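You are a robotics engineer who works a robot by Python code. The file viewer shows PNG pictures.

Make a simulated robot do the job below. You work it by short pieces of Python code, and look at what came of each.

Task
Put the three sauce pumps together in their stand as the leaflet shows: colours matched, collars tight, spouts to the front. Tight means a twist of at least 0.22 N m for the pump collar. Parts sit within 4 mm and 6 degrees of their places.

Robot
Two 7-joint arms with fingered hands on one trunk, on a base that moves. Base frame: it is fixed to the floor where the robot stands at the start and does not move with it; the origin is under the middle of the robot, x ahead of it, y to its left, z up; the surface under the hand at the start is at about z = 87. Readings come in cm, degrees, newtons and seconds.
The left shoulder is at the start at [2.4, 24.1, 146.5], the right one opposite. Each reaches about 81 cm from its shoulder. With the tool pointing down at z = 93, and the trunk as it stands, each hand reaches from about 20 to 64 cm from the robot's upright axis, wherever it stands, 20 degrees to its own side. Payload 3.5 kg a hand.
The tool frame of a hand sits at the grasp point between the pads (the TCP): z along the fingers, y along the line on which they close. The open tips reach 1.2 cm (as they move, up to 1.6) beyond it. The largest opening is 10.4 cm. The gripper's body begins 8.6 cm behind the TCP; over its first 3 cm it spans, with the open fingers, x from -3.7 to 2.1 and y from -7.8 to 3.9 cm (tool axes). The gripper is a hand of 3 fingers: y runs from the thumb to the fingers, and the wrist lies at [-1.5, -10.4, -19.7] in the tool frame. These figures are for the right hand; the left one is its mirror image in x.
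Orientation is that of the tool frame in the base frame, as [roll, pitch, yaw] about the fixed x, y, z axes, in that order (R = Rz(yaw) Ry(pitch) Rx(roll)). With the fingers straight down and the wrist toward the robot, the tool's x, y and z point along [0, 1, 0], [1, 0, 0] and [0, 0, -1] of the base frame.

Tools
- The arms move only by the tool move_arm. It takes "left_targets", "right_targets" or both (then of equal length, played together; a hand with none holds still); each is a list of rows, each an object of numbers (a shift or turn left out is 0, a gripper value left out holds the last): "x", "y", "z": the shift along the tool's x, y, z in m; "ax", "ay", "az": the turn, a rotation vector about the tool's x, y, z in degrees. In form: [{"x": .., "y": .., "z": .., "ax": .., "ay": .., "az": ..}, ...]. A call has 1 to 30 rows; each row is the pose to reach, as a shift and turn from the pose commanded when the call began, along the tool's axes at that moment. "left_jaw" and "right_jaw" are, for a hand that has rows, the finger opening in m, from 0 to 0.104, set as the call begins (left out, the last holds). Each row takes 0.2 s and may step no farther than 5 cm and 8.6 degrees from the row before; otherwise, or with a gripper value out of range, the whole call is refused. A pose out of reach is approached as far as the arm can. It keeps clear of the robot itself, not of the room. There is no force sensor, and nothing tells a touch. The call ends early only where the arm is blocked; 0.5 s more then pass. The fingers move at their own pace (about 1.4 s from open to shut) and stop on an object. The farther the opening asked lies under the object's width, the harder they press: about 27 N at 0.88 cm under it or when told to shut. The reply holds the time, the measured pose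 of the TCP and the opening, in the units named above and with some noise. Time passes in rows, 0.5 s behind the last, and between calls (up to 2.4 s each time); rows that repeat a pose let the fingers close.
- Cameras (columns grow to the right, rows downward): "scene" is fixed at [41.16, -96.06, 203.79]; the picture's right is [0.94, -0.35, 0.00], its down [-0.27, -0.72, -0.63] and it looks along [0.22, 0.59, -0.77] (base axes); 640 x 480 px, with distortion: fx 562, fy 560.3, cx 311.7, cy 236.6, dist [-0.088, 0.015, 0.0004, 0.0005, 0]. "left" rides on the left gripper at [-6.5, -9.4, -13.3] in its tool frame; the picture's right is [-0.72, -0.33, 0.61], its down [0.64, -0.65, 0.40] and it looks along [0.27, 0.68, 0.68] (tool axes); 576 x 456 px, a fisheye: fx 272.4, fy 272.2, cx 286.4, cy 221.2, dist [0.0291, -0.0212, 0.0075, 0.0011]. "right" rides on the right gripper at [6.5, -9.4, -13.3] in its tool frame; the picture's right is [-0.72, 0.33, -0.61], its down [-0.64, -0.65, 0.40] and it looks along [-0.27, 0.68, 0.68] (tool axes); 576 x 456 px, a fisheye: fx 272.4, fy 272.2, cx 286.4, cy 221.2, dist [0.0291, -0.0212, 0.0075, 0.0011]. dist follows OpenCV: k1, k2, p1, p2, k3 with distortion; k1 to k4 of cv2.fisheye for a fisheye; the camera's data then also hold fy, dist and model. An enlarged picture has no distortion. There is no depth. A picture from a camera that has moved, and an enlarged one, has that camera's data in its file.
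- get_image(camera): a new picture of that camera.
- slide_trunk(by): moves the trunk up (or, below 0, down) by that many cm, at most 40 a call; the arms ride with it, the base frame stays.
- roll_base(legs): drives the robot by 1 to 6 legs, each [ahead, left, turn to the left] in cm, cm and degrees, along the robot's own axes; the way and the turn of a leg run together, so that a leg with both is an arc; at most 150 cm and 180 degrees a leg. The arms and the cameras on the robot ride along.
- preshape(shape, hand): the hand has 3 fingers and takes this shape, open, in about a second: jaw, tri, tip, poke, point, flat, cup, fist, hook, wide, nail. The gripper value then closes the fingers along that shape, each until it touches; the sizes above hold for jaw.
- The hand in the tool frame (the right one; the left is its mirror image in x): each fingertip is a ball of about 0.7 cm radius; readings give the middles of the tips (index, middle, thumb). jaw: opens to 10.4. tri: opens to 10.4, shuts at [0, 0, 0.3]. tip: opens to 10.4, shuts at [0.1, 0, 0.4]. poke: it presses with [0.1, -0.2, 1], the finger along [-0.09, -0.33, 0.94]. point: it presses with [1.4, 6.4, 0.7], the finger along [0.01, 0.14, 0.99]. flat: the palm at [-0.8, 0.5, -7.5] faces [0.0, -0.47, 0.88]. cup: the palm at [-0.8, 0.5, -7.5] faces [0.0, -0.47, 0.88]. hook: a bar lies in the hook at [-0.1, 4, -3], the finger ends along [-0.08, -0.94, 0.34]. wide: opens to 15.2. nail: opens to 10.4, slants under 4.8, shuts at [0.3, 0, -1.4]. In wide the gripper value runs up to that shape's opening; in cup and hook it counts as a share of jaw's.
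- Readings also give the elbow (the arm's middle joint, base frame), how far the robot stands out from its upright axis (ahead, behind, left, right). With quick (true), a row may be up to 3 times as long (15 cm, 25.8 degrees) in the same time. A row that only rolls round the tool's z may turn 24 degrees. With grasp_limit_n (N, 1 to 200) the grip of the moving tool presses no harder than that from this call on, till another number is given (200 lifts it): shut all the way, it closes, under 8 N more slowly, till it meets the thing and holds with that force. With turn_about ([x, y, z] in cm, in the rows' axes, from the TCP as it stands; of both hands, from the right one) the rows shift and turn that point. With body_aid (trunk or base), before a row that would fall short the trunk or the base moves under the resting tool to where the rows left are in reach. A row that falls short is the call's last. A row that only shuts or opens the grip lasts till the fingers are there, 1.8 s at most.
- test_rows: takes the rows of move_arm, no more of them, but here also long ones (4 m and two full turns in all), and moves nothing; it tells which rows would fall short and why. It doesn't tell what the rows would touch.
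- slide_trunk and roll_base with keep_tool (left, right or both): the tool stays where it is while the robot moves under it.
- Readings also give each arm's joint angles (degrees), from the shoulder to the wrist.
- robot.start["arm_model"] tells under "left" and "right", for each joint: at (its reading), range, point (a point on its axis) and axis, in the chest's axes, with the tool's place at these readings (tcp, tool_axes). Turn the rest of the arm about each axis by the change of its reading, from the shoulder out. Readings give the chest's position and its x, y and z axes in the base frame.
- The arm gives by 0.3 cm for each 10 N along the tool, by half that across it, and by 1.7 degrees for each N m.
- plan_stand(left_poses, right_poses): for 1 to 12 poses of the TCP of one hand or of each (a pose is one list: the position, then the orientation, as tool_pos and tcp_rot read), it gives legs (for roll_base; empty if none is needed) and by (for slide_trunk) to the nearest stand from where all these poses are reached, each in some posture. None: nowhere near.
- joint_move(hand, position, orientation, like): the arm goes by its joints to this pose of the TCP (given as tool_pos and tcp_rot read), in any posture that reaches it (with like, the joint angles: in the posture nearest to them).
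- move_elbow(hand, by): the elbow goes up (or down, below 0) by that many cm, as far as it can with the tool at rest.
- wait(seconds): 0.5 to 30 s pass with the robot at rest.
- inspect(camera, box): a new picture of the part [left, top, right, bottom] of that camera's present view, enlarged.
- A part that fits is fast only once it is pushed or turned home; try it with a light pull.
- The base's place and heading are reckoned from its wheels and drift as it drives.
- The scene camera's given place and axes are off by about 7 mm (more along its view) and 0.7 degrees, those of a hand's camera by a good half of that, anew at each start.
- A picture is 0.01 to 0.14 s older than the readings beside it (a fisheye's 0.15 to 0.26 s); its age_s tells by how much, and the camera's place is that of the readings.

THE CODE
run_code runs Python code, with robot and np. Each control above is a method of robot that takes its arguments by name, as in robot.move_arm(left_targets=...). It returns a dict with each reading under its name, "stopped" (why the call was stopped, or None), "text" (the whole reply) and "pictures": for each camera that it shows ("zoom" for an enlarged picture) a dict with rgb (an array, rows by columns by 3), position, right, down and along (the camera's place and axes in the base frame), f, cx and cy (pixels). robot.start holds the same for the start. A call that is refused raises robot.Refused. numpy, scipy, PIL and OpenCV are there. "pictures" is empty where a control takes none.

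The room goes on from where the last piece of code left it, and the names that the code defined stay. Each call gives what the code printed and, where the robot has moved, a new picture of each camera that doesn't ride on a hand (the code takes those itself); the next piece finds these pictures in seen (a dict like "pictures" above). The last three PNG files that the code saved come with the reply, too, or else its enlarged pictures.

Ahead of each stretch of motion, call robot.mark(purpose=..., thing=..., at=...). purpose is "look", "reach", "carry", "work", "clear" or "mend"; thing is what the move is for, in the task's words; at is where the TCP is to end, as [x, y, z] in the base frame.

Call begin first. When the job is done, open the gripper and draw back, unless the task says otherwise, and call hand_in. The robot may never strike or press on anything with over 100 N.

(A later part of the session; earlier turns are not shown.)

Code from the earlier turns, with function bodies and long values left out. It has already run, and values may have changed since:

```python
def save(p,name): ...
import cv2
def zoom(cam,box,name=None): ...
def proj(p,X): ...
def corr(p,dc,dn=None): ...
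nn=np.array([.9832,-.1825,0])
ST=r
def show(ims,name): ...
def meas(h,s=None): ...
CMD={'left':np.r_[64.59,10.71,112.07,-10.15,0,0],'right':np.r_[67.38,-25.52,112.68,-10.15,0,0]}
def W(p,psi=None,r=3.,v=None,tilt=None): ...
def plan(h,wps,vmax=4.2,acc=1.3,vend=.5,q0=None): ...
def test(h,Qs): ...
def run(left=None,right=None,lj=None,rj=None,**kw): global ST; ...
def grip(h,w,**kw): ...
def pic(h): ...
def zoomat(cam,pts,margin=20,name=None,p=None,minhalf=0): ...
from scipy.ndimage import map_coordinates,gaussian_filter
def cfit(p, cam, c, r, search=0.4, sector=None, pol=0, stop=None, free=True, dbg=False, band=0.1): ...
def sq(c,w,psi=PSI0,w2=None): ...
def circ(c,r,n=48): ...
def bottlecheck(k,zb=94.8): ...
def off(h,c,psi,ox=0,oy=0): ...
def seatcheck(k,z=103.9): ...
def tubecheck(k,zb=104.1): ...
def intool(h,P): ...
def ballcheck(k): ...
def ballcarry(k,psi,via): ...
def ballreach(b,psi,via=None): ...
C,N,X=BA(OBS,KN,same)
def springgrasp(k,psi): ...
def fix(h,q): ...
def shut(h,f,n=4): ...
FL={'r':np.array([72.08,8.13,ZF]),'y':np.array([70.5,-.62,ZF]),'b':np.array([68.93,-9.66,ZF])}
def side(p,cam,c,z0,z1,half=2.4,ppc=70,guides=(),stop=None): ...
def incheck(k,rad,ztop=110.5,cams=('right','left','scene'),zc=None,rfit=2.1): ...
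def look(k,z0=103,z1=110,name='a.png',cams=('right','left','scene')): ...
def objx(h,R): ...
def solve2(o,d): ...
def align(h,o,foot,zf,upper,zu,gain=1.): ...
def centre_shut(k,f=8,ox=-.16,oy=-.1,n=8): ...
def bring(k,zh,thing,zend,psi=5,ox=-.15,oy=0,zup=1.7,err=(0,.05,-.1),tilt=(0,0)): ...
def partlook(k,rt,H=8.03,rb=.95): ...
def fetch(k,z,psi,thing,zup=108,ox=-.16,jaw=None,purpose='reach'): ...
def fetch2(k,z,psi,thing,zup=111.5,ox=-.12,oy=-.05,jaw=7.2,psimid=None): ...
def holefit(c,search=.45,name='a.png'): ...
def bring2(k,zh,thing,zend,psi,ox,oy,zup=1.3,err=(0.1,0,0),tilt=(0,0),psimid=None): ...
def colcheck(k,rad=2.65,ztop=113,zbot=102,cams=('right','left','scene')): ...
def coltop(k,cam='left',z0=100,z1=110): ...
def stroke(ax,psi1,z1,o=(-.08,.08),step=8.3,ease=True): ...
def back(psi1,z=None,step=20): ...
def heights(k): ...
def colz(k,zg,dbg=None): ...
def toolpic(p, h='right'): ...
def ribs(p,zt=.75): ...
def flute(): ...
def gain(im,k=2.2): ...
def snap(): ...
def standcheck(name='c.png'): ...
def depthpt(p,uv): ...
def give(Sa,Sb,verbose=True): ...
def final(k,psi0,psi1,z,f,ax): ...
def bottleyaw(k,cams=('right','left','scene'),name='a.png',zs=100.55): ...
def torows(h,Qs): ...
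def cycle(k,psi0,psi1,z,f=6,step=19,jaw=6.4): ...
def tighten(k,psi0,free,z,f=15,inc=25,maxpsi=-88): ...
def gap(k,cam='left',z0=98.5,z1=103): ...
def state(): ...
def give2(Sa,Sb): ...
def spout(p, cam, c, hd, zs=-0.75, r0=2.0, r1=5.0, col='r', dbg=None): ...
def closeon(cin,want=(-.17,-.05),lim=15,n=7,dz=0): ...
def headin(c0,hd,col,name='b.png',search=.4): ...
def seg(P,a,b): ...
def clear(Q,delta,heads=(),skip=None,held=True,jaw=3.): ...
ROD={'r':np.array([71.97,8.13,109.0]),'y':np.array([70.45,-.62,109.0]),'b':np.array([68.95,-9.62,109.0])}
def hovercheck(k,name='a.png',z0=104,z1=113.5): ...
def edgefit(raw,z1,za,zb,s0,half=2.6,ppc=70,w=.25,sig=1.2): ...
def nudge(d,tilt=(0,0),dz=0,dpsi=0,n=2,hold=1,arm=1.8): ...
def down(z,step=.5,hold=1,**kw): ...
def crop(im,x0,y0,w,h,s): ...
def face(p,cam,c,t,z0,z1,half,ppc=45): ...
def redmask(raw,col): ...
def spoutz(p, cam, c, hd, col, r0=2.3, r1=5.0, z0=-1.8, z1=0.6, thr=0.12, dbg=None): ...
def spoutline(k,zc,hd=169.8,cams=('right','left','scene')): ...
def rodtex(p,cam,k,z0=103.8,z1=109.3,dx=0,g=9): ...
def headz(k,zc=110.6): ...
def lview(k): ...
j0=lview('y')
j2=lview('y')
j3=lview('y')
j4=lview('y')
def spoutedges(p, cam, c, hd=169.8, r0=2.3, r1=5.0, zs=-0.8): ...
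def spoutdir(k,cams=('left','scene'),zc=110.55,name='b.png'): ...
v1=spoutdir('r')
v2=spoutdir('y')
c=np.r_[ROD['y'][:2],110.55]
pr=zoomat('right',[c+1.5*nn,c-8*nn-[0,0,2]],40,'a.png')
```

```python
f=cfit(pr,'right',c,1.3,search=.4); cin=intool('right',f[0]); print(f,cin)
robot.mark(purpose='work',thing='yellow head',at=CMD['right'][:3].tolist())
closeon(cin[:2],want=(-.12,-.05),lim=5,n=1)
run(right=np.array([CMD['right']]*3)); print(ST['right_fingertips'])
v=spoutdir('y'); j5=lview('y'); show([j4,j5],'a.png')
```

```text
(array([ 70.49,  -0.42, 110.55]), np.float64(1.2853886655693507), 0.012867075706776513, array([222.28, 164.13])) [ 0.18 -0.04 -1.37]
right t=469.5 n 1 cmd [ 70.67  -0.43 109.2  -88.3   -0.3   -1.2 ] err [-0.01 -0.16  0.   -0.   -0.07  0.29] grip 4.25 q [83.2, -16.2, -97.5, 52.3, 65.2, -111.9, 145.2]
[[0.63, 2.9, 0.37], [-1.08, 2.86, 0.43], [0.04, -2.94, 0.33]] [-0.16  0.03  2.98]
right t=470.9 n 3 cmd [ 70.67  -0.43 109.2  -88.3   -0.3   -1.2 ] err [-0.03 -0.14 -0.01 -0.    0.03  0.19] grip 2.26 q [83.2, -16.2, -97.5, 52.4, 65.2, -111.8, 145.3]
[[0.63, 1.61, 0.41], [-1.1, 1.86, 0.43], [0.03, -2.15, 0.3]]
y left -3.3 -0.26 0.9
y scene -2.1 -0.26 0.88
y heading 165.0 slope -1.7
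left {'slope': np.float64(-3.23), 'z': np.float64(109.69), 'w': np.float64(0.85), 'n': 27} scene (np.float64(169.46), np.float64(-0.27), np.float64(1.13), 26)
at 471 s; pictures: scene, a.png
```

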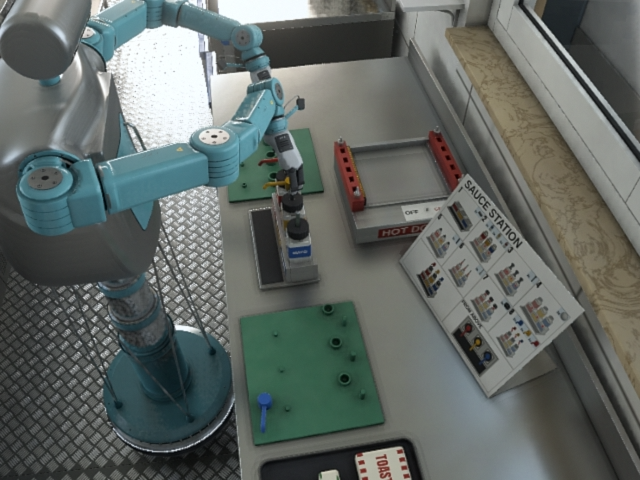

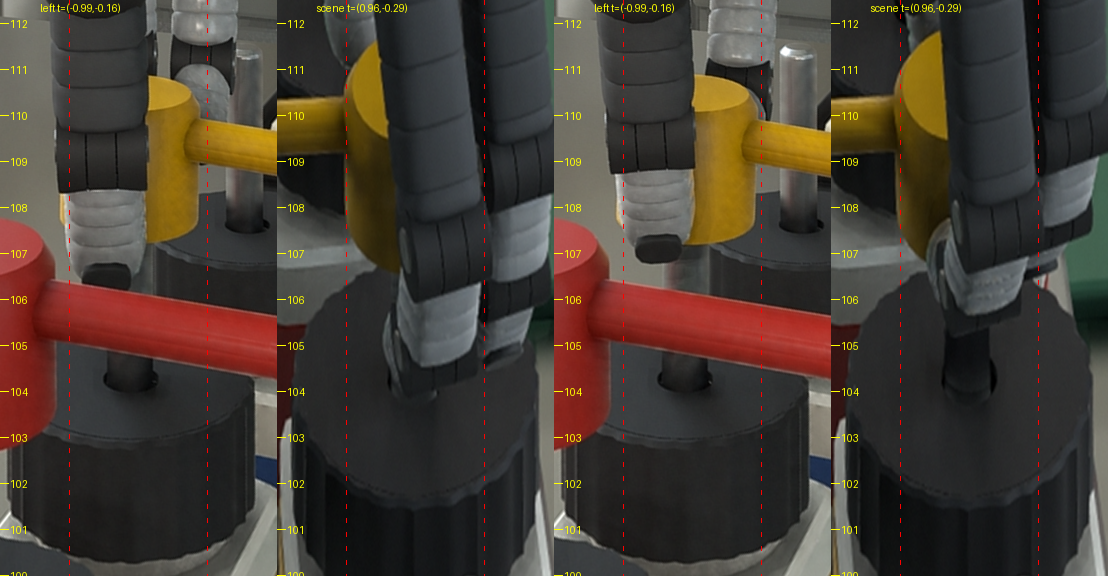

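```python
nudge((0,0),dpsi=4.7,n=2,hold=1)
v=spoutdir('y'); show(v,'b.png'); print(ST['right_fingertips'])
bottleyaw('y',cams=('left','scene'),name='c.png')
```

```text
right t=471.6 n 3 cmd [ 70.67  -0.43 109.2  -83.6   -0.3   -1.2 ] err [ 0.03  0.1  -0.08 -0.1  -0.09  0.15] grip 2.3 q [83.5, -14.5, -98.1, 56.5, 64.2, -110.9, 143.5]
y left -2.4 -0.23 0.9
y scene 1.3 -0.07 0.88
y heading 169.2 slope -2.3
[[0.63, 1.61, 0.41], [-1.1, 1.86, 0.43], [0.03, -2.15, 0.3]]
at 472 s; pictures: scene, b.png, c.png
```

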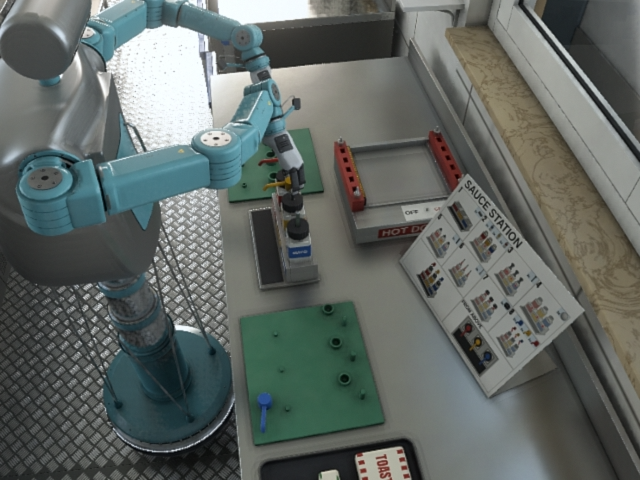

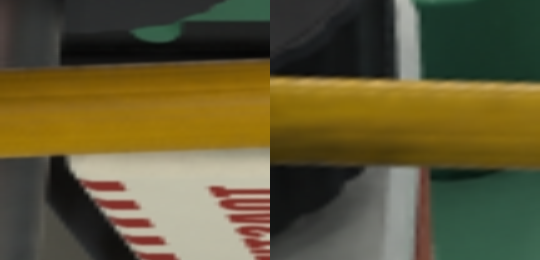

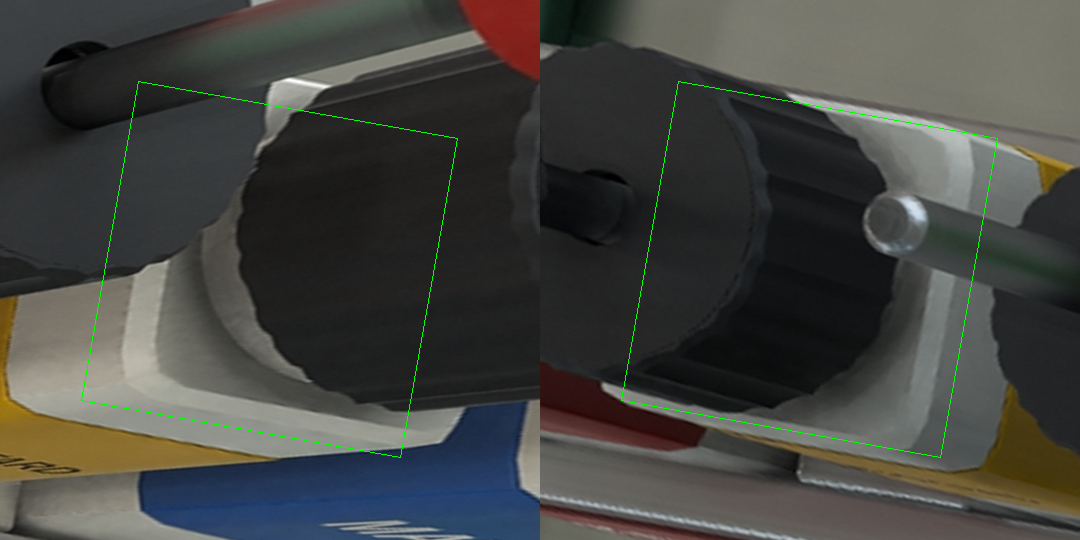

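```python
robot.mark(purpose='clear',thing='yellow head',at=CMD['right'][:3].tolist())
grip('right',5.6,grasp_limit_n=15)
v=spoutdir('y')
X['hb2']=np.array([49.40,-42.33,90.41]); dl=-100; psi0=-110.5-dl; psi1=169.8-dl-360
g=off('right',[*X['hb2'][:2],89.6],psi0,-.12,-.15)+[.08,.1,0]; p0=CMD['right'][:3]
pa=plan('right',[W([p0[0],p0[1],113.8],r=1.5),W([p0[0]*.55+g[0]*.45,-19,112.5],-55,r=6,tilt=(0,0)),W([g[0],g[1],98],psi0,r=4),W([g[0],g[1],92.1],r=0),W(g,v=1.2)])
t=off('right',[*ROD['b'][:2],111.35],psi1,0,0)
pb=plan('right',[W([g[0],g[1],100],r=6),W([62.5,-21,113],-60,r=7),W([t[0],t[1],113],psi1,r=1.2),W(t),W(t-[0,0,3.])],q0=pa[-1])
print(psi0,psi1,len(pa),len(pb)); test('right',pa); test('right',np.vstack([pa,pb]))
print(clear(pa,dl,heads='ry',held=False,jaw=5.6).round(1)[::2]); print(clear(pb,dl,heads='ry',skip='b').round(1)[::2])
```

```text
right t=473.2 n 1 cmd [ 70.67  -0.43 109.2  -83.6   -0.3   -1.2 ] err [ 0.03  0.12 -0.06 -0.1  -0.09  0.15] grip 5.46 q [83.5, -14.6, -98.0, 56.5, 64.2, -110.9, 143.5]
y left -1.1 -0.11 0.88
y scene 0.6 -0.05 0.88
y heading 169.5 slope -1.1
-10.5 -90.19999999999999 19 16
19 every row is in reach
right fingertips at the last pose, as now bent (base frame): [[53.1, -42.1, 89.2], [52.9, -43.9, 89.2], [46.1, -41.5, 89.3]]
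30 every row is in reach
right fingertips at the last pose, as now bent (base frame): [[69.6, -13.0, 107.9], [67.8, -13.1, 107.9], [68.9, -6.0, 108.0]]
[ 0.9  1.5  2.3  1.9  2.1  2.7  2.5  3.1  4.2  5.4  6.5  7.8  9.4 11.1 12.3 13.5 14.8 16.2 17.7 19.  20.5 21.9 23.4 25.  26.6 28.  29.5 30.3 31.2 31.2 31.2
 31.2 31.2 31.2 31.2 31.2 31.2]
[31.5 31.5 31.5 31.4 31.2 30.3 29.4 27.9 26.3 24.5 22.7 21.  19.4 17.8 16.4 14.9 13.7 12.3 11.2 10.   9.   8.   7.1  6.4  5.9  5.1  4.5  3.3  2.1  1.5  1. ]
at 473 s; pictures: scene, 1179_zoom.png, 1180_zoom.png
```

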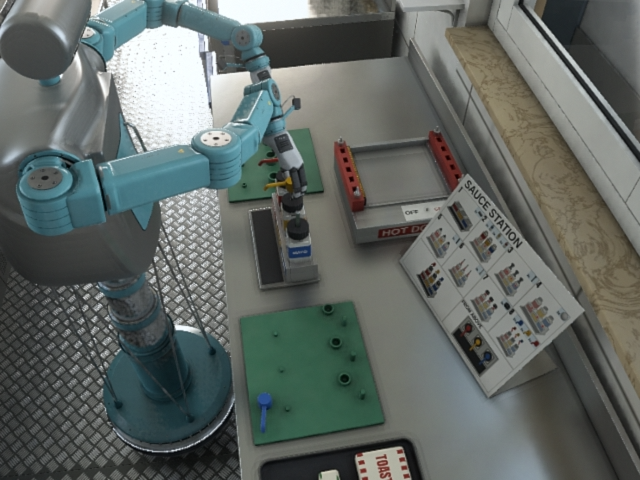

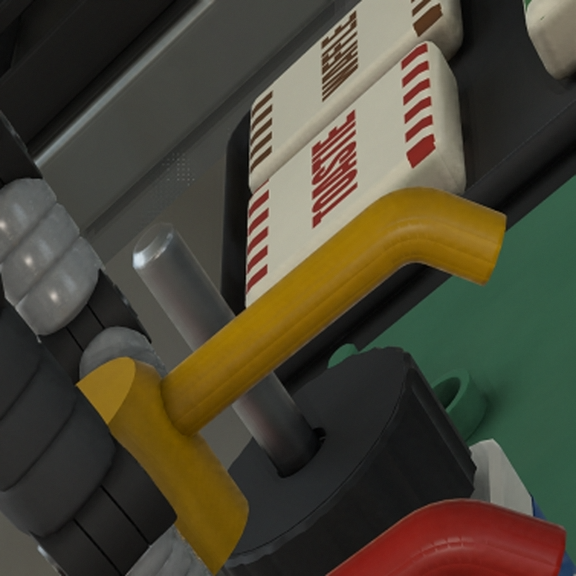

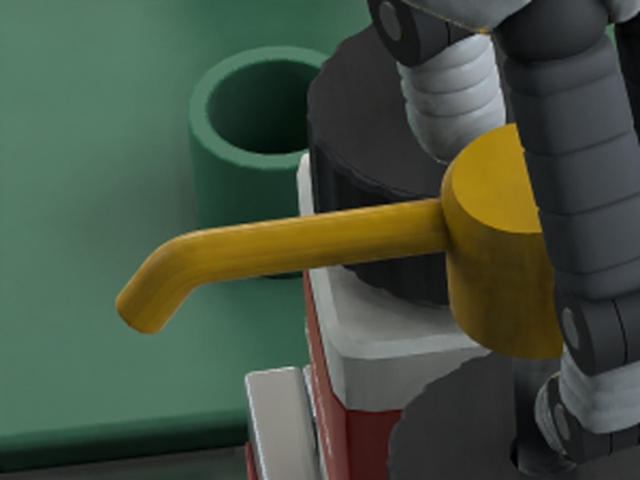

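```python
dl=-104; psi0=-110.5-dl; psi1=169.8-dl-360
g=off('right',[*X['hb2'][:2],89.65],psi0,-.12,-.15)+[.08,.1,0]; p0=CMD['right'][:3]
pa=plan('right',[W([p0[0],p0[1],113.8],r=1.5),W([p0[0]*.55+g[0]*.45,-19,112.5],-52,r=6,tilt=(0,0)),W([g[0],g[1],98],psi0,r=4),W([g[0],g[1],92.1],r=0),W(g,v=1.2)])
robot.mark(purpose='reach',thing='blue head',at=g.tolist())
if 'every row' in test('right',pa)['text']:
    run(right=pa,rj=5.6)
    p,f,sp=headin(X['hb2'],-110.5,'b')
    print(intool('right',X['hb2']))
```

```text
19 every row is in reach
right fingertips at the last pose, as now bent (base frame): [[53.1, -41.8, 89.2], [53.0, -43.6, 89.2], [46.1, -41.7, 89.3]]
right t=477.5 n 19 cmd [ 49.64 -42.13  89.65  -6.5    0.     0.  ] err [-0.03  0.06 -0.04 -0.1   0.19 -0.12] grip 5.45 q [61.7, 78.1, -118.6, 101.9, -14.7, -21.3, 106.4]
top (array([ 49.34, -42.28,  90.41]), np.float64(1.2990953337513969), 0.007504446328055182) in tool [-0.24 -0.24 -0.8 ] spout None psi -6.600174533146718
[-0.28 -0.18 -0.8 ]
at 477 s; pictures: scene, b.png
```

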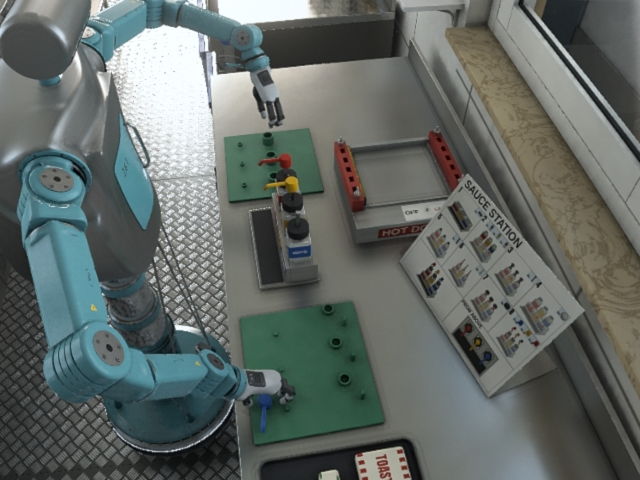

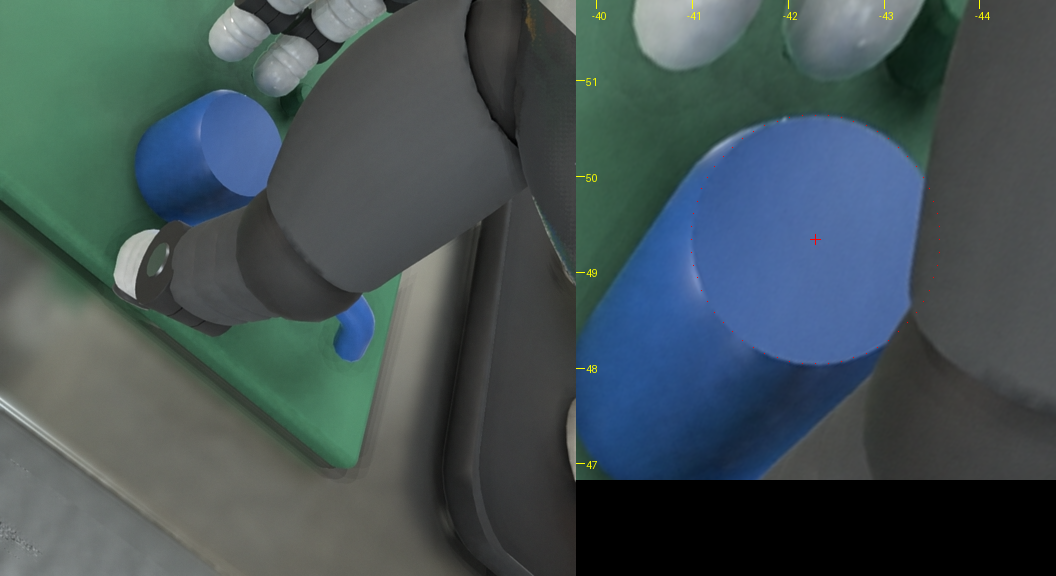

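```python
closeon((-.24,-.24),want=(-.14,-.12),lim=15,n=6)
p,f,sp=headin(np.array([49.4,-42.28,90.41]),-110.5,'b')
ps=zoomat('scene',[X['hb']+[0,2,0],X['hb']+[-2.5,-7,-2]],14); print(spout(ps,'scene',[49.4,-42.28,90.41],-110.5,col='b',r0=2.4))
ims=[]
for cam in ('scene','left'):
    pp=zoomat(cam,[ROD['b'],ROD['b']-[0,0,5]],{'scene':12,'left':22}[cam]); ims.append(side(pp,cam,ROD['b'],103,111,half=1.4,guides=(-.5,0,.5))[0])
show(ims,'a.png')
```

```text
right t=479.2 n 6 cmd [ 49.51 -42.21  89.65  -6.5    0.     0.  ] err [-0.04 -0.06 -0.08 -0.2   0.19 -0.12] grip 2.12 q [61.8, 78.4, -118.6, 102.0, -14.8, -21.1, 106.3]
[[0.59, 1.57, 0.43], [-1.07, 1.62, 0.39], [-0.04, -2.19, 0.26]] [-0.29 -0.21  1.99]
top (array([ 49.52, -42.26,  90.41]), np.float64(1.2920402194010243), 0.03317036714658873) in tool [ 0.02  0.05 -0.84] spout None psi -6.700174533146733
(np.float64(-111.01), np.float64(0.05), np.float64(0.88), 26)
at 479 s; pictures: scene, b.png, a.png
```

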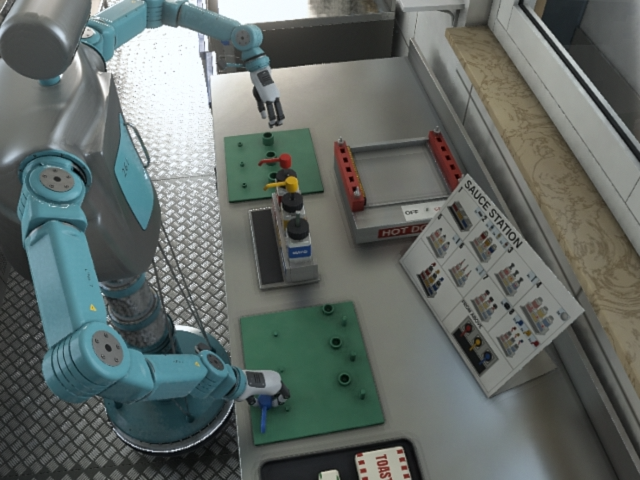

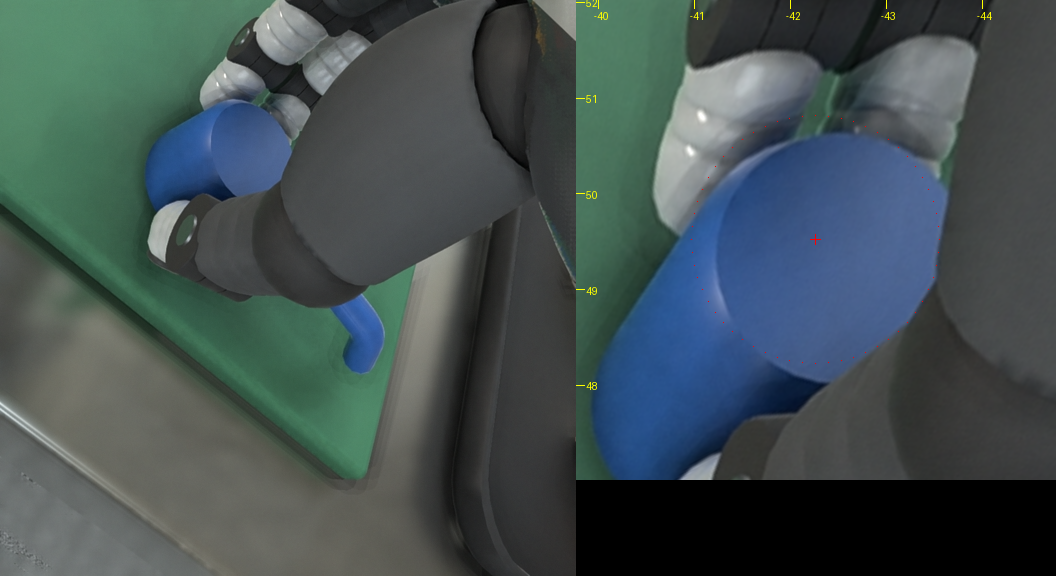

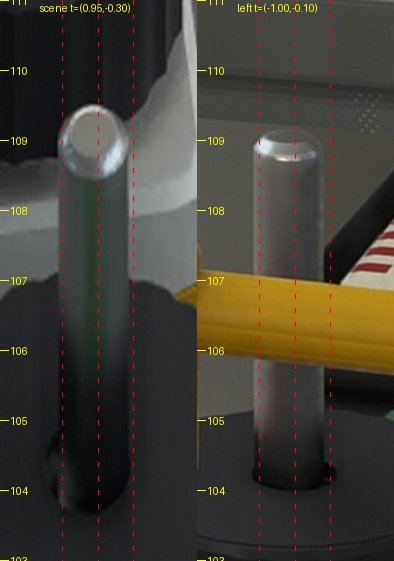

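```python
psi1=-85.3
t=off('right',[*ROD['b'][:2],111.25],psi1,0,0); g=CMD['right'][:3]
pb=plan('right',[W([g[0],g[1],100],r=6),W([62.5,-21,113],-58,r=7),W([t[0],t[1],112.8],psi1,r=1.2),W(t)]); pb=np.vstack([pb,pb[-1]])
print(clear(pb,dl,heads='ry',skip='b').min())
robot.mark(purpose='carry',thing='blue head',at=[t[0],t[1],109.3])
if 'every row' in test('right',pb)['text']:
    run(right=pb); print(ST['right_fingertips'])
    H=hovercheck('b'); v=spoutdir('b',zc=112.05); show(v,'b.png')
```

```text
3.850106951259963
16 every row is in reach
right fingertips at the last pose, as now bent (base frame): [[69.7, -11.2, 110.8], [68.0, -11.4, 110.8], [68.7, -7.4, 110.9]]
right t=482.9 n 16 cmd [ 68.95  -9.62 111.25 -85.3    0.     0.  ] err [-0.08 -0.02 -0.04  0.2  -0.11  0.09] grip 2.03 q [94.6, 3.2, -107.6, 79.8, 78.1, -106.0, 150.3]
[[0.63, 1.44, 0.41], [-1.09, 1.62, 0.33], [0.06, -2.05, 0.23]]
b left 1.3 0.23 0.86
b scene -0.0 -0.04 0.88
b heading 170.8 slope 1.1
at 483 s; pictures: scene, a.png, b.png
```

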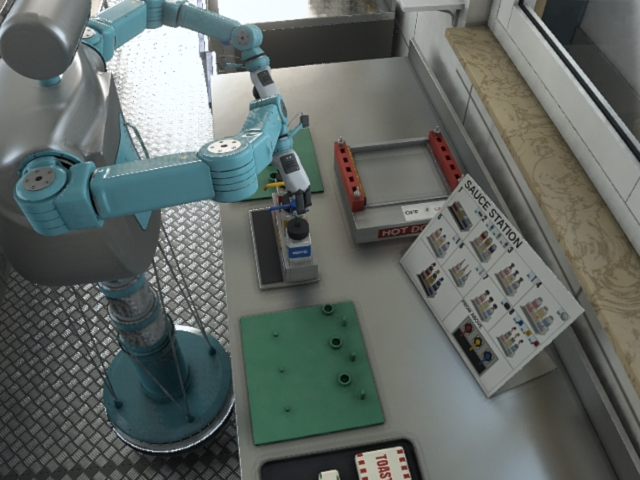

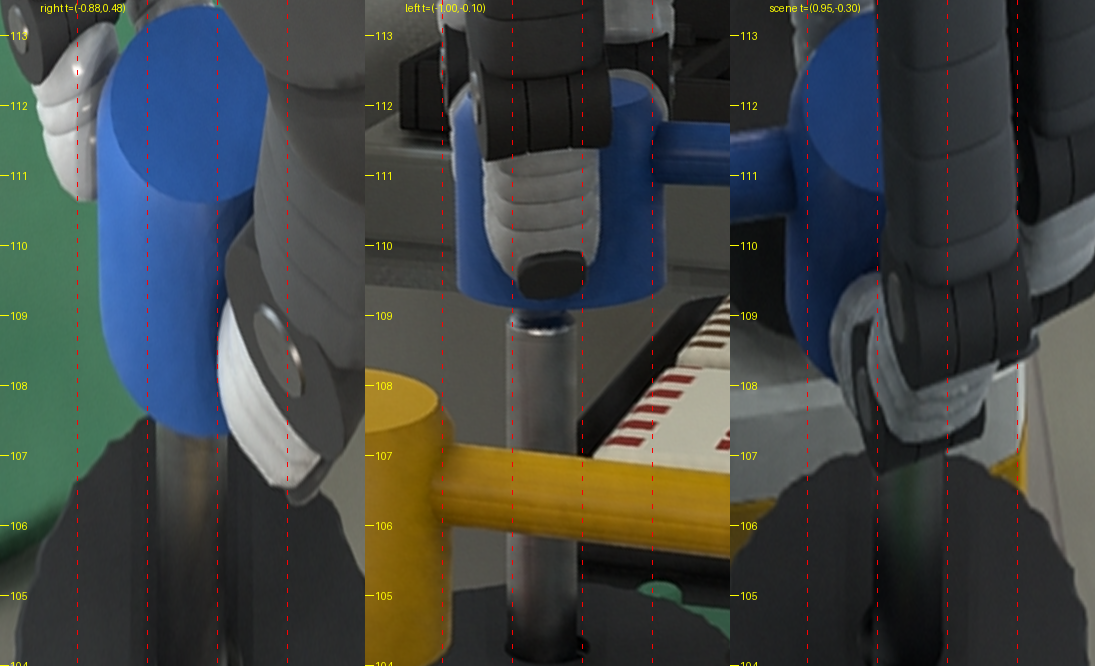

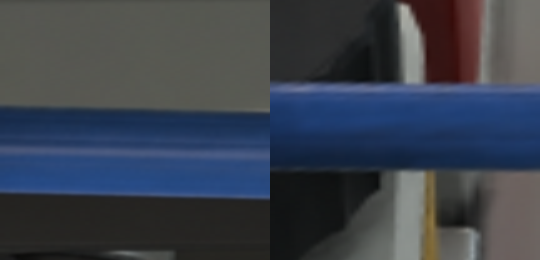

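```python
nudge((.28,.05),tilt=(0,-1.1),dz=-.25,dpsi=-.6)
H=hovercheck('b')
```

```text
right t=483.7 n 3 cmd [ 69.2   -9.57 111.   -85.9    0.    -1.1 ] err [-0.01 -0.06 -0.11  0.3  -0.01 -0.1 ] grip 2.03 q [94.3, 3.0, -107.7, 79.5, 77.2, -105.5, 151.4]
at 484 s; pictures: scene, a.png
```

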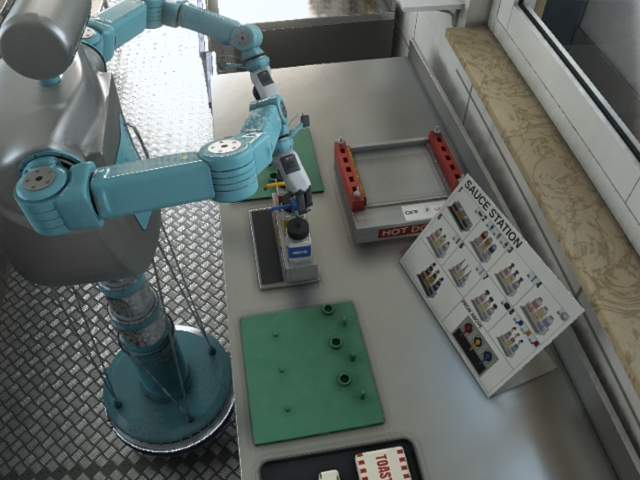

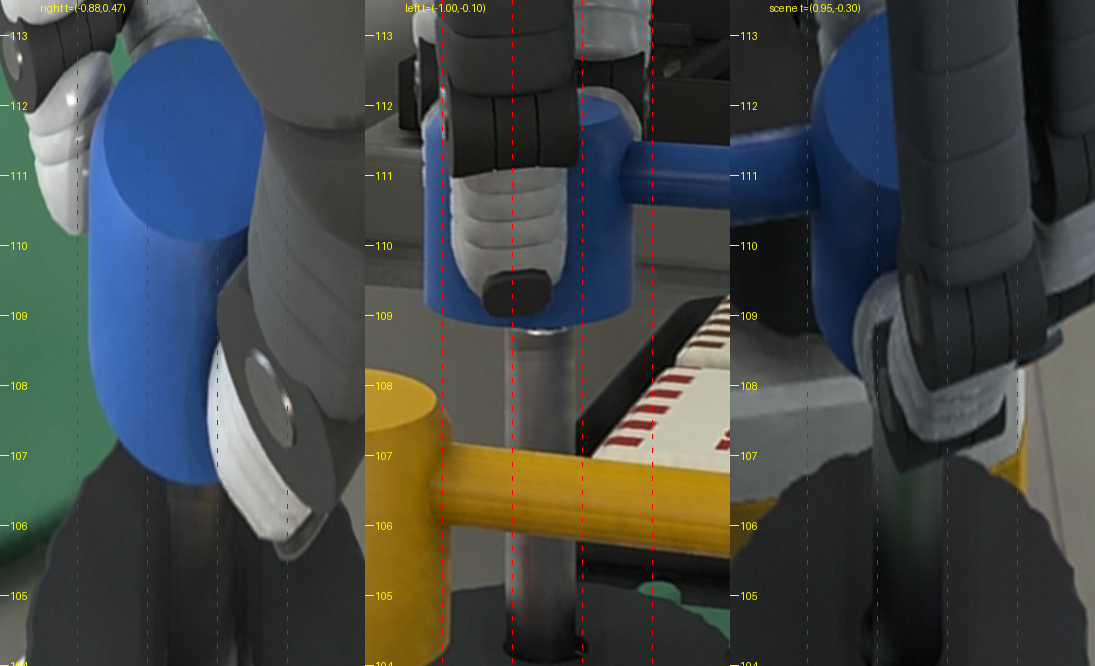

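```python
robot.mark(purpose='work',thing='blue head',at=[69.1,-9.57,109.3])
q0=CMD['right'].copy(); qa=q0+[-.1,0,-.3,0,0,0]; qb=q0+[-.1,0,-.85,0,0,0]
run(right=np.array([qa,qb]))
down(108.6,.38,hold=1,rj=0,grasp_limit_n=27)
def lview2(k):
    c=np.r_[ROD[k][:2],110.6]; p=zoomat('left',[c+2*nn,c-5*nn-[0,0,2],c-[0,0,9]],14)
    ps=zoomat('scene',[c+2*nn,c-5*nn-[0,0,2],c-[0,0,10]],12)
    return np.hstack([side(p,'left',ROD[k],100,112.5,half=3.,ppc=46,guides=(-1.5,1.5))[0],side(ps,'scene',ROD[k],100,112.5,half=3.,ppc=46,guides=(-1.5,1.5))[0]])
k0=lview2('b'); v=spoutdir('b'); show([j0,k0],'a.png')
```

```text
right t=484.5 n 2 cmd [ 69.1   -9.57 110.15 -85.9    0.    -1.1 ] err [-0.05 -0.02  0.15  0.2  -0.1  -0.21] grip 2.03 q [94.4, 2.8, -109.1, 79.6, 77.8, -104.2, 152.1]
right t=486.1 n 6 cmd [ 69.1   -9.57 108.6  -85.9    0.    -1.1 ] err [ 0.21 -0.04  0.66  0.1  -0.1  -0.31] grip 1.88 q [93.1, 2.2, -109.6, 78.5, 76.6, -103.5, 152.2]
[[0.43, 1.55, 0.39], [-1.09, 1.62, 0.33], [0.09, -1.92, 0.35]]
b left -0.5 -0.07 0.86
b scene -4.4 -0.4 0.86
b heading 164.6 slope 0.9
at 486 s; pictures: scene, a.png
```

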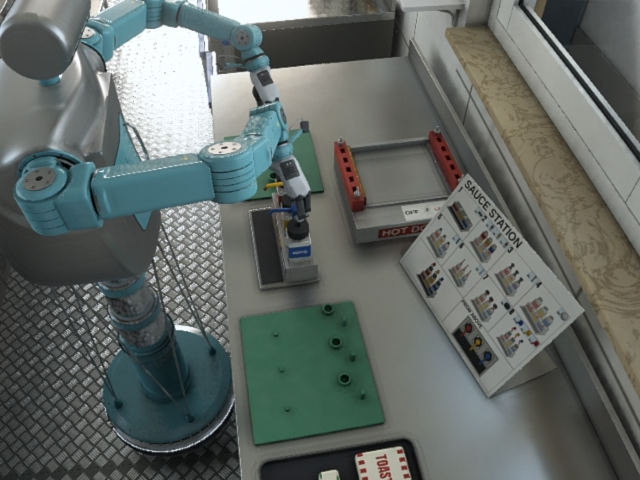

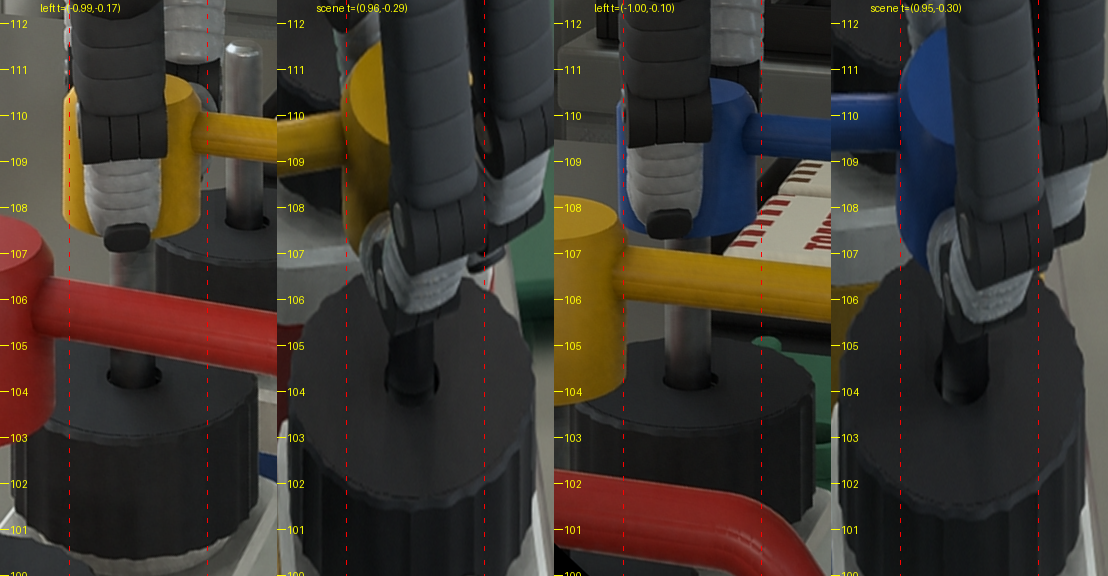

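```python
down(110.0,.47,hold=1,rj=0,grasp_limit_n=12)
k1=lview2('b'); v=spoutdir('b',zc=111); show([k0,k1],'a.png')
```

```text
right t=487.1 n 4 cmd [ 69.1   -9.57 110.   -85.9    0.    -1.1 ] err [ 0.05  0.01 -0.06  0.2  -0.01 -0.1 ] grip 1.88 q [93.6, 2.7, -109.0, 79.4, 77.1, -104.2, 152.1]
[[0.8, 1.59, 0.36], [-1.07, 1.71, 0.36], [-0.23, -2.08, 0.32]]
b left 1.3 -0.05 0.86
b scene 3.6 0.16 0.86
b heading 174.8 slope 0.0
at 487 s; pictures: scene, a.png
```

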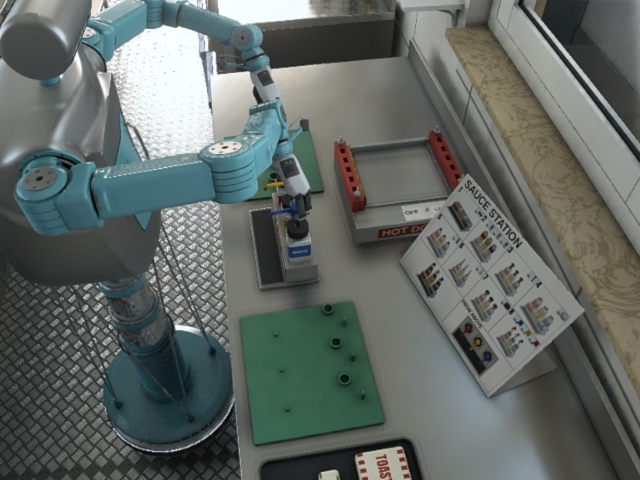

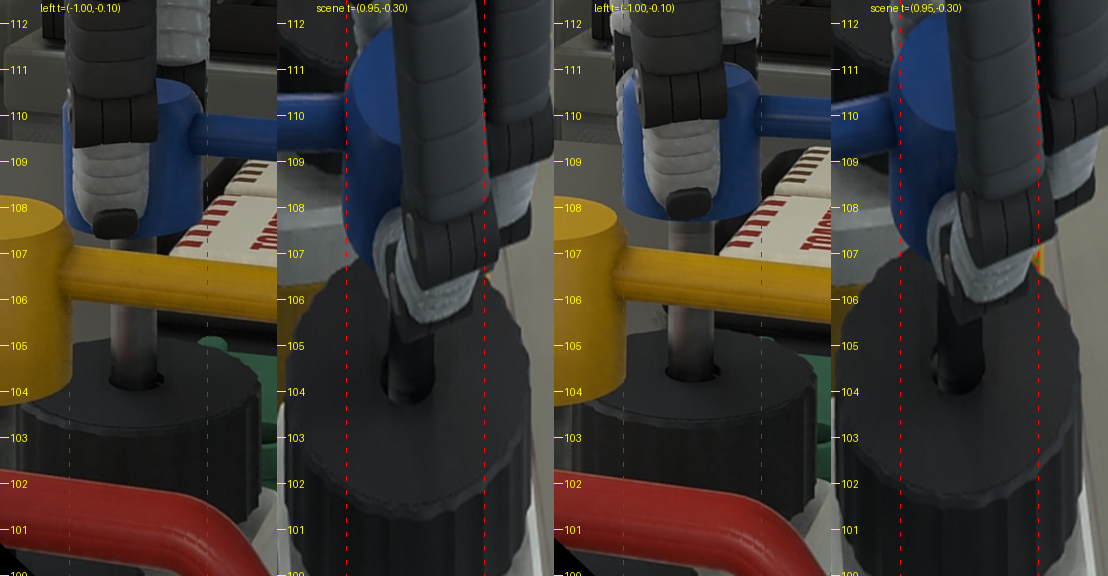

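```python
down(109.4,.3,hold=2,rj=0,grasp_limit_n=5)
k2=lview2('b'); v=spoutdir('b'); show([k0,k2],'a.png')
bottleyaw('b',cams=('scene',),name='c.png')
```

```text
right t=488.4 n 4 cmd [ 69.1   -9.57 109.4  -85.9    0.    -1.1 ] err [-0.03  0.02  0.07  0.2   0.01 -0.3 ] grip 2.02 q [93.0, 2.4, -109.2, 78.8, 76.6, -103.8, 152.1]
[[0.71, 1.52, 0.39], [-1.07, 1.71, 0.36], [-0.01, -2.16, 0.3]]
b left 0.4 -0.04 0.86
b scene 0.5 -0.12 0.86
b heading 170.7 slope 0.2
at 488 s; pictures: scene, a.png, c.png
```

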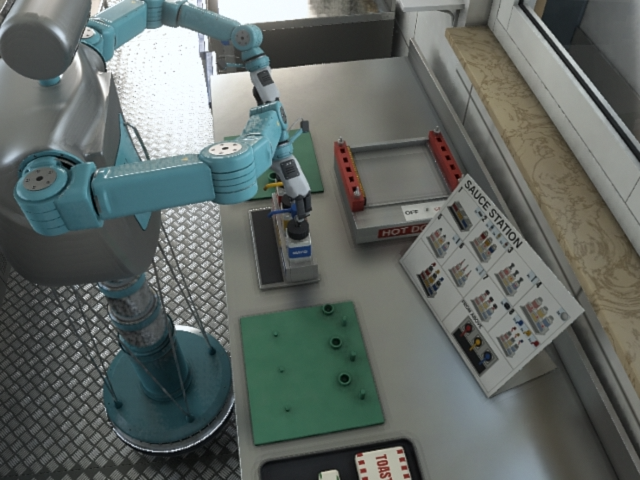

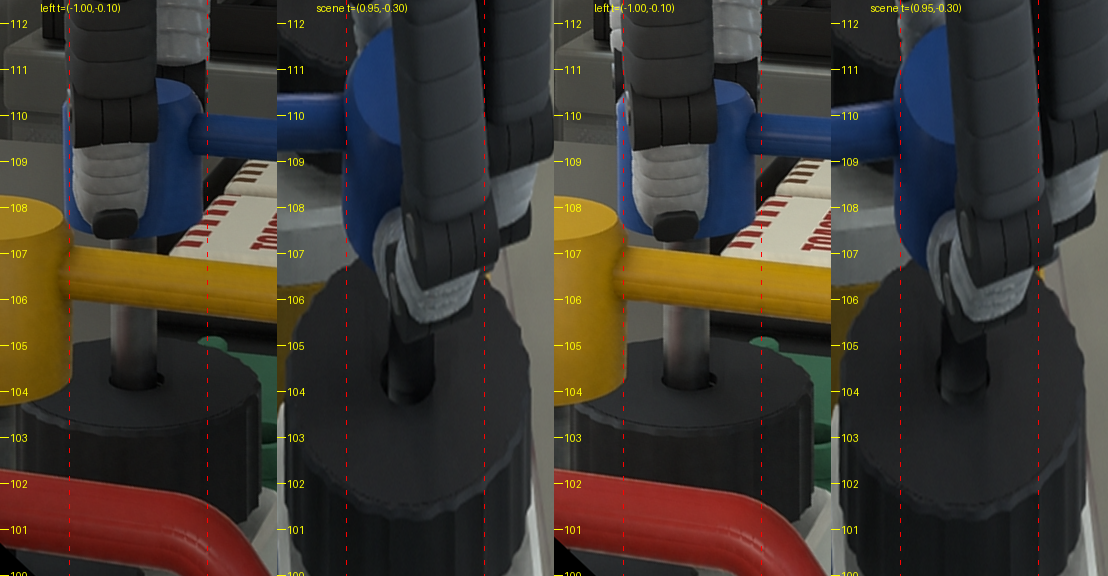

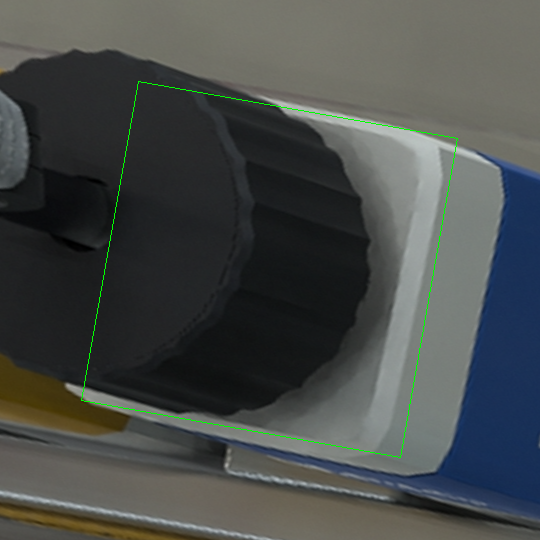

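```python
robot.mark(purpose='clear',thing='blue head',at=[60,-24,120])
grip('right',6.0,grasp_limit_n=15)
v=spoutdir('b'); show(v,'b.png')
p0=CMD['right'][:3]
pc=plan('right',[W([p0[0],p0[1],117],r=3.5),W([60,-24,120],-45,tilt=(0,0))])
print(clear(pc,dl,heads='ryb',held=False,jaw=6).round(1)[::2]); r=test('right',pc)
```

```text
right t=489.9 n 1 cmd [ 69.1   -9.57 109.4  -85.9    0.    -1.1 ] err [-0.01 -0.   -0.05  0.1  -0.01 -0.1 ] grip 6.02 q [92.9, 2.4, -109.3, 78.8, 76.6, -103.7, 152.1]
b left -0.9 -0.06 0.86
b scene 1.3 0.04 0.86
b heading 170.5 slope -1.1
[ 1.2  1.8  2.7  3.9  5.2  5.6  6.4  7.3  8.2  9.3 10.6 11.8 13.1 14.  14.9 15.3 15.8]
9 every row is in reach
right fingertips at the last pose, as now bent (base frame): [[63.0, -26.2, 119.6], [61.8, -27.4, 119.6], [57.3, -21.3, 119.7]]
at 490 s; pictures: scene, b.png
```

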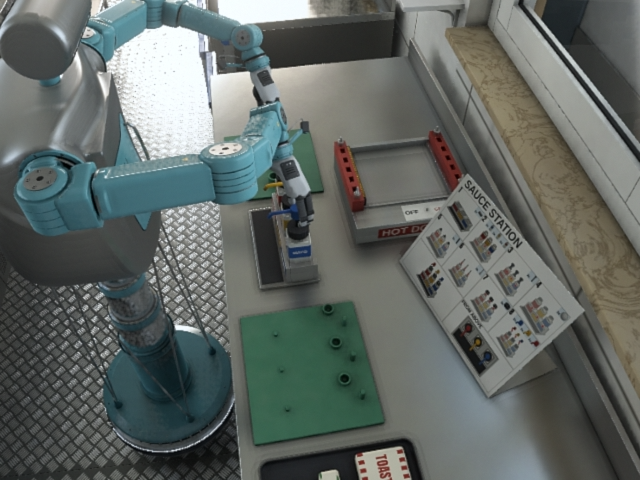

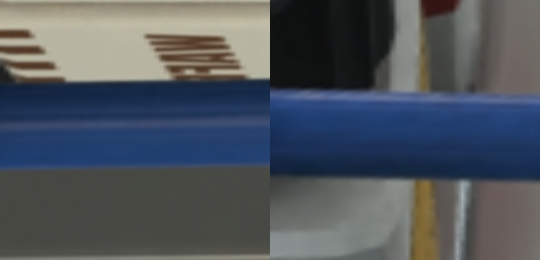

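```python
robot.mark(purpose='clear',thing='blue head',at=[50,-29,114])
pc=plan('right',[W([p0[0],p0[1],116.5],r=3.),W([50,-29,114],-35,tilt=(0,0))])
print(clear(pc,dl,heads='ryb',held=False,jaw=6).round(1)[::2])
if 'every row' in test('right',pc)['text']: run(right=pc)
for k in 'ryb': spoutdir(k)
z=zoom('scene',[235,145,345,300],'a.png')
pl_=zoomat('left',[np.r_[FL['r'][:2],112],np.r_[FL['r'][:2],90],np.r_[FL['b'][:2],112],np.r_[FL['b'][:2]-8*nn[:2],90]],15,'b.png')
save(pic('right'),'c.png')
```

```text
[ 1.2  1.7  2.5  3.5  4.7  4.7  4.9  5.2  5.9  7.   8.4 10.  11.8 13.8 15.8 17.5 19.2 20.3 21.5 22.1 22.6]
11 right hand would fall short: row 9, 10, 11 (row 9: joint 4 at its end (1 is at the shoulder); short by 3.0 cm and 5.0 degrees; the last pose is in reach with the trunk moved by 10.0 cm; with body_aid the robot looks for a place from which the rows are in reach)
right fingertips at the last pose, as now bent (base frame): [[53.4, -30.6, 113.6], [52.4, -32.0, 113.6], [46.9, -26.8, 113.7]]
r left -0.4 -0.04 0.88
r scene 6.2 -0.15 0.98
r heading 175.5 slope -3.2
y left -1.1 -0.13 0.88
y scene 0.5 -0.06 0.88
y heading 169.4 slope -1.0
b left -0.9 -0.06 0.86
b scene 1.3 0.04 0.86
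b heading 170.5 slope -1.1
at 490 s; pictures: scene, a.png, b.png, c.png
```

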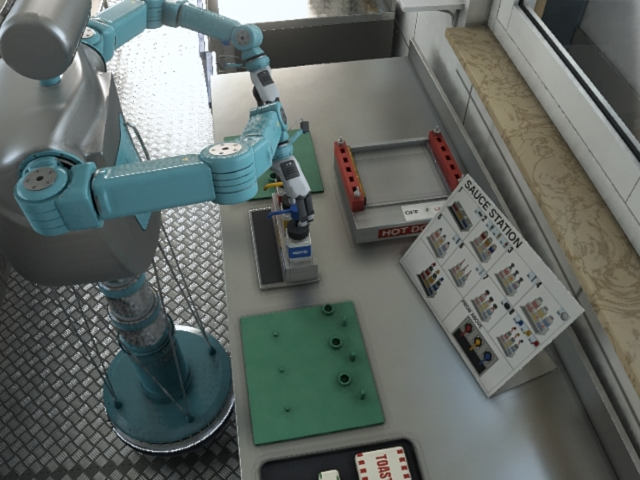

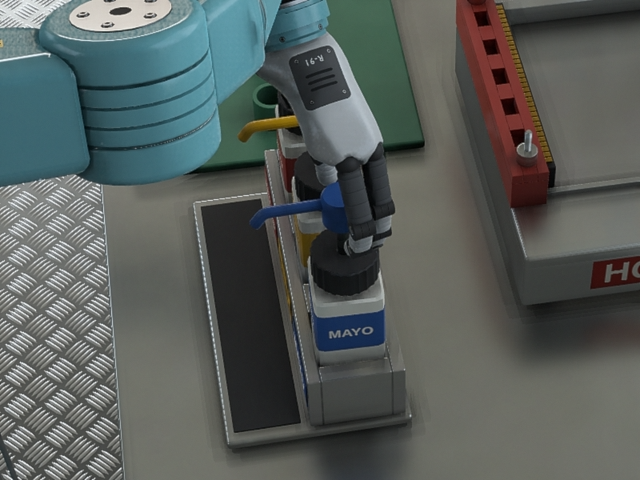

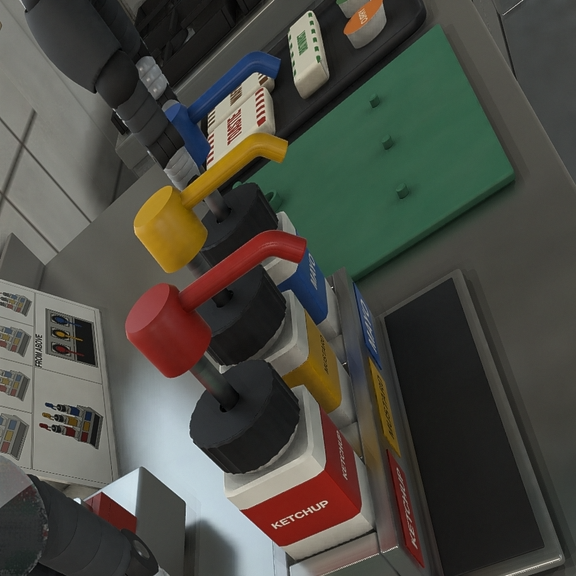

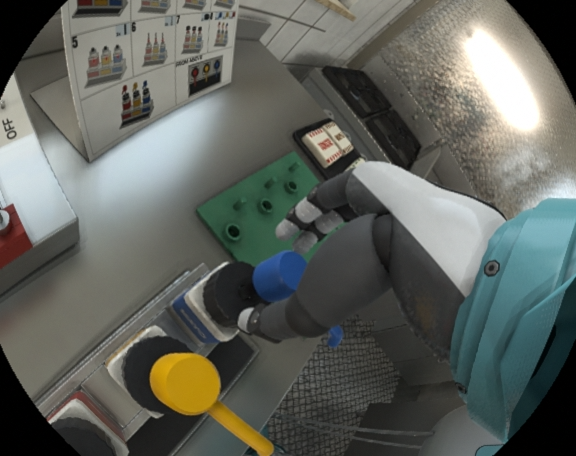

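```python
robot.mark(purpose='clear',thing='blue head',at=[58,-36,107])
pc=plan('right',[W([p0[0],p0[1],115.5],r=2.5),W([65,-21,114],-65,r=5,tilt=(0,0)),W([58,-36,107],-40)])
print(clear(pc,dl,heads='ryb',held=False,jaw=6).round(1)[::2])
if 'every row' in test('right',pc)['text']:
    run(right=pc)
    for k in 'ryb': spoutdir(k)
    z=zoom('scene',[235,145,345,300],'a.png')
    pr=zoomat('right',[np.r_[FL['r'][:2],112],np.r_[FL['r'][:2],90],np.r_[FL['b'][:2],112],np.r_[FL['b'][:2]-8*nn[:2],90]],15,'b.png')
    standcheck('c.png')
```

```text
[ 1.2  1.8  2.7  2.9  3.5  3.4  4.   5.2  6.7  8.3 10.2 11.9 13.6 15.3 17.  18.7 20.4 21.5 22.5 23.  23.5]
11 every row is in reach
right fingertips at the last pose, as now bent (base frame): [[61.2, -37.9, 106.6], [60.1, -39.2, 106.6], [55.1, -33.6, 106.7]]
right t=492.6 n 11 cmd [ 58. -36. 107. -40.   0.   0.] err [-0.05 -0.09 -0.02  0.2  -0.   -0.  ] grip 6.05 q [97.5, 71.3, -121.6, 126.6, 35.8, -71.1, 101.6]
r left -0.5 -0.02 0.88
r scene -1.3 -0.06 0.88
r heading 168.1 slope 0.3
y left -1.1 -0.1 0.88
y scene 0.5 -0.05 0.88
y heading 169.4 slope -1.0
b left -0.9 -0.03 0.86
b scene 1.2 0.04 0.88
b heading 170.4 slope -1.1
Traceback (most recent call last):
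  File "code174", line 8, in <module>
    pr=zoomat('right',[np.r_[FL['r'][:2],112],np.r_[FL['r'][:2],90],np.r_[FL['b'][:2],112],np.r_[FL['b'][:2]-8*nn[:2],90]],15,'b.png')
  File "code18", line 8, in zoomat
    return zoom(cam,[int(round(b)) for b in box],name)
  File "code2", line 3, in zoom
    r=robot.inspect(camera=cam,box=box); p=r['pictures']['zoom']
Refused: -33 is not a number from 0 to 576
at 493 s; pictures: scene, a.png
```

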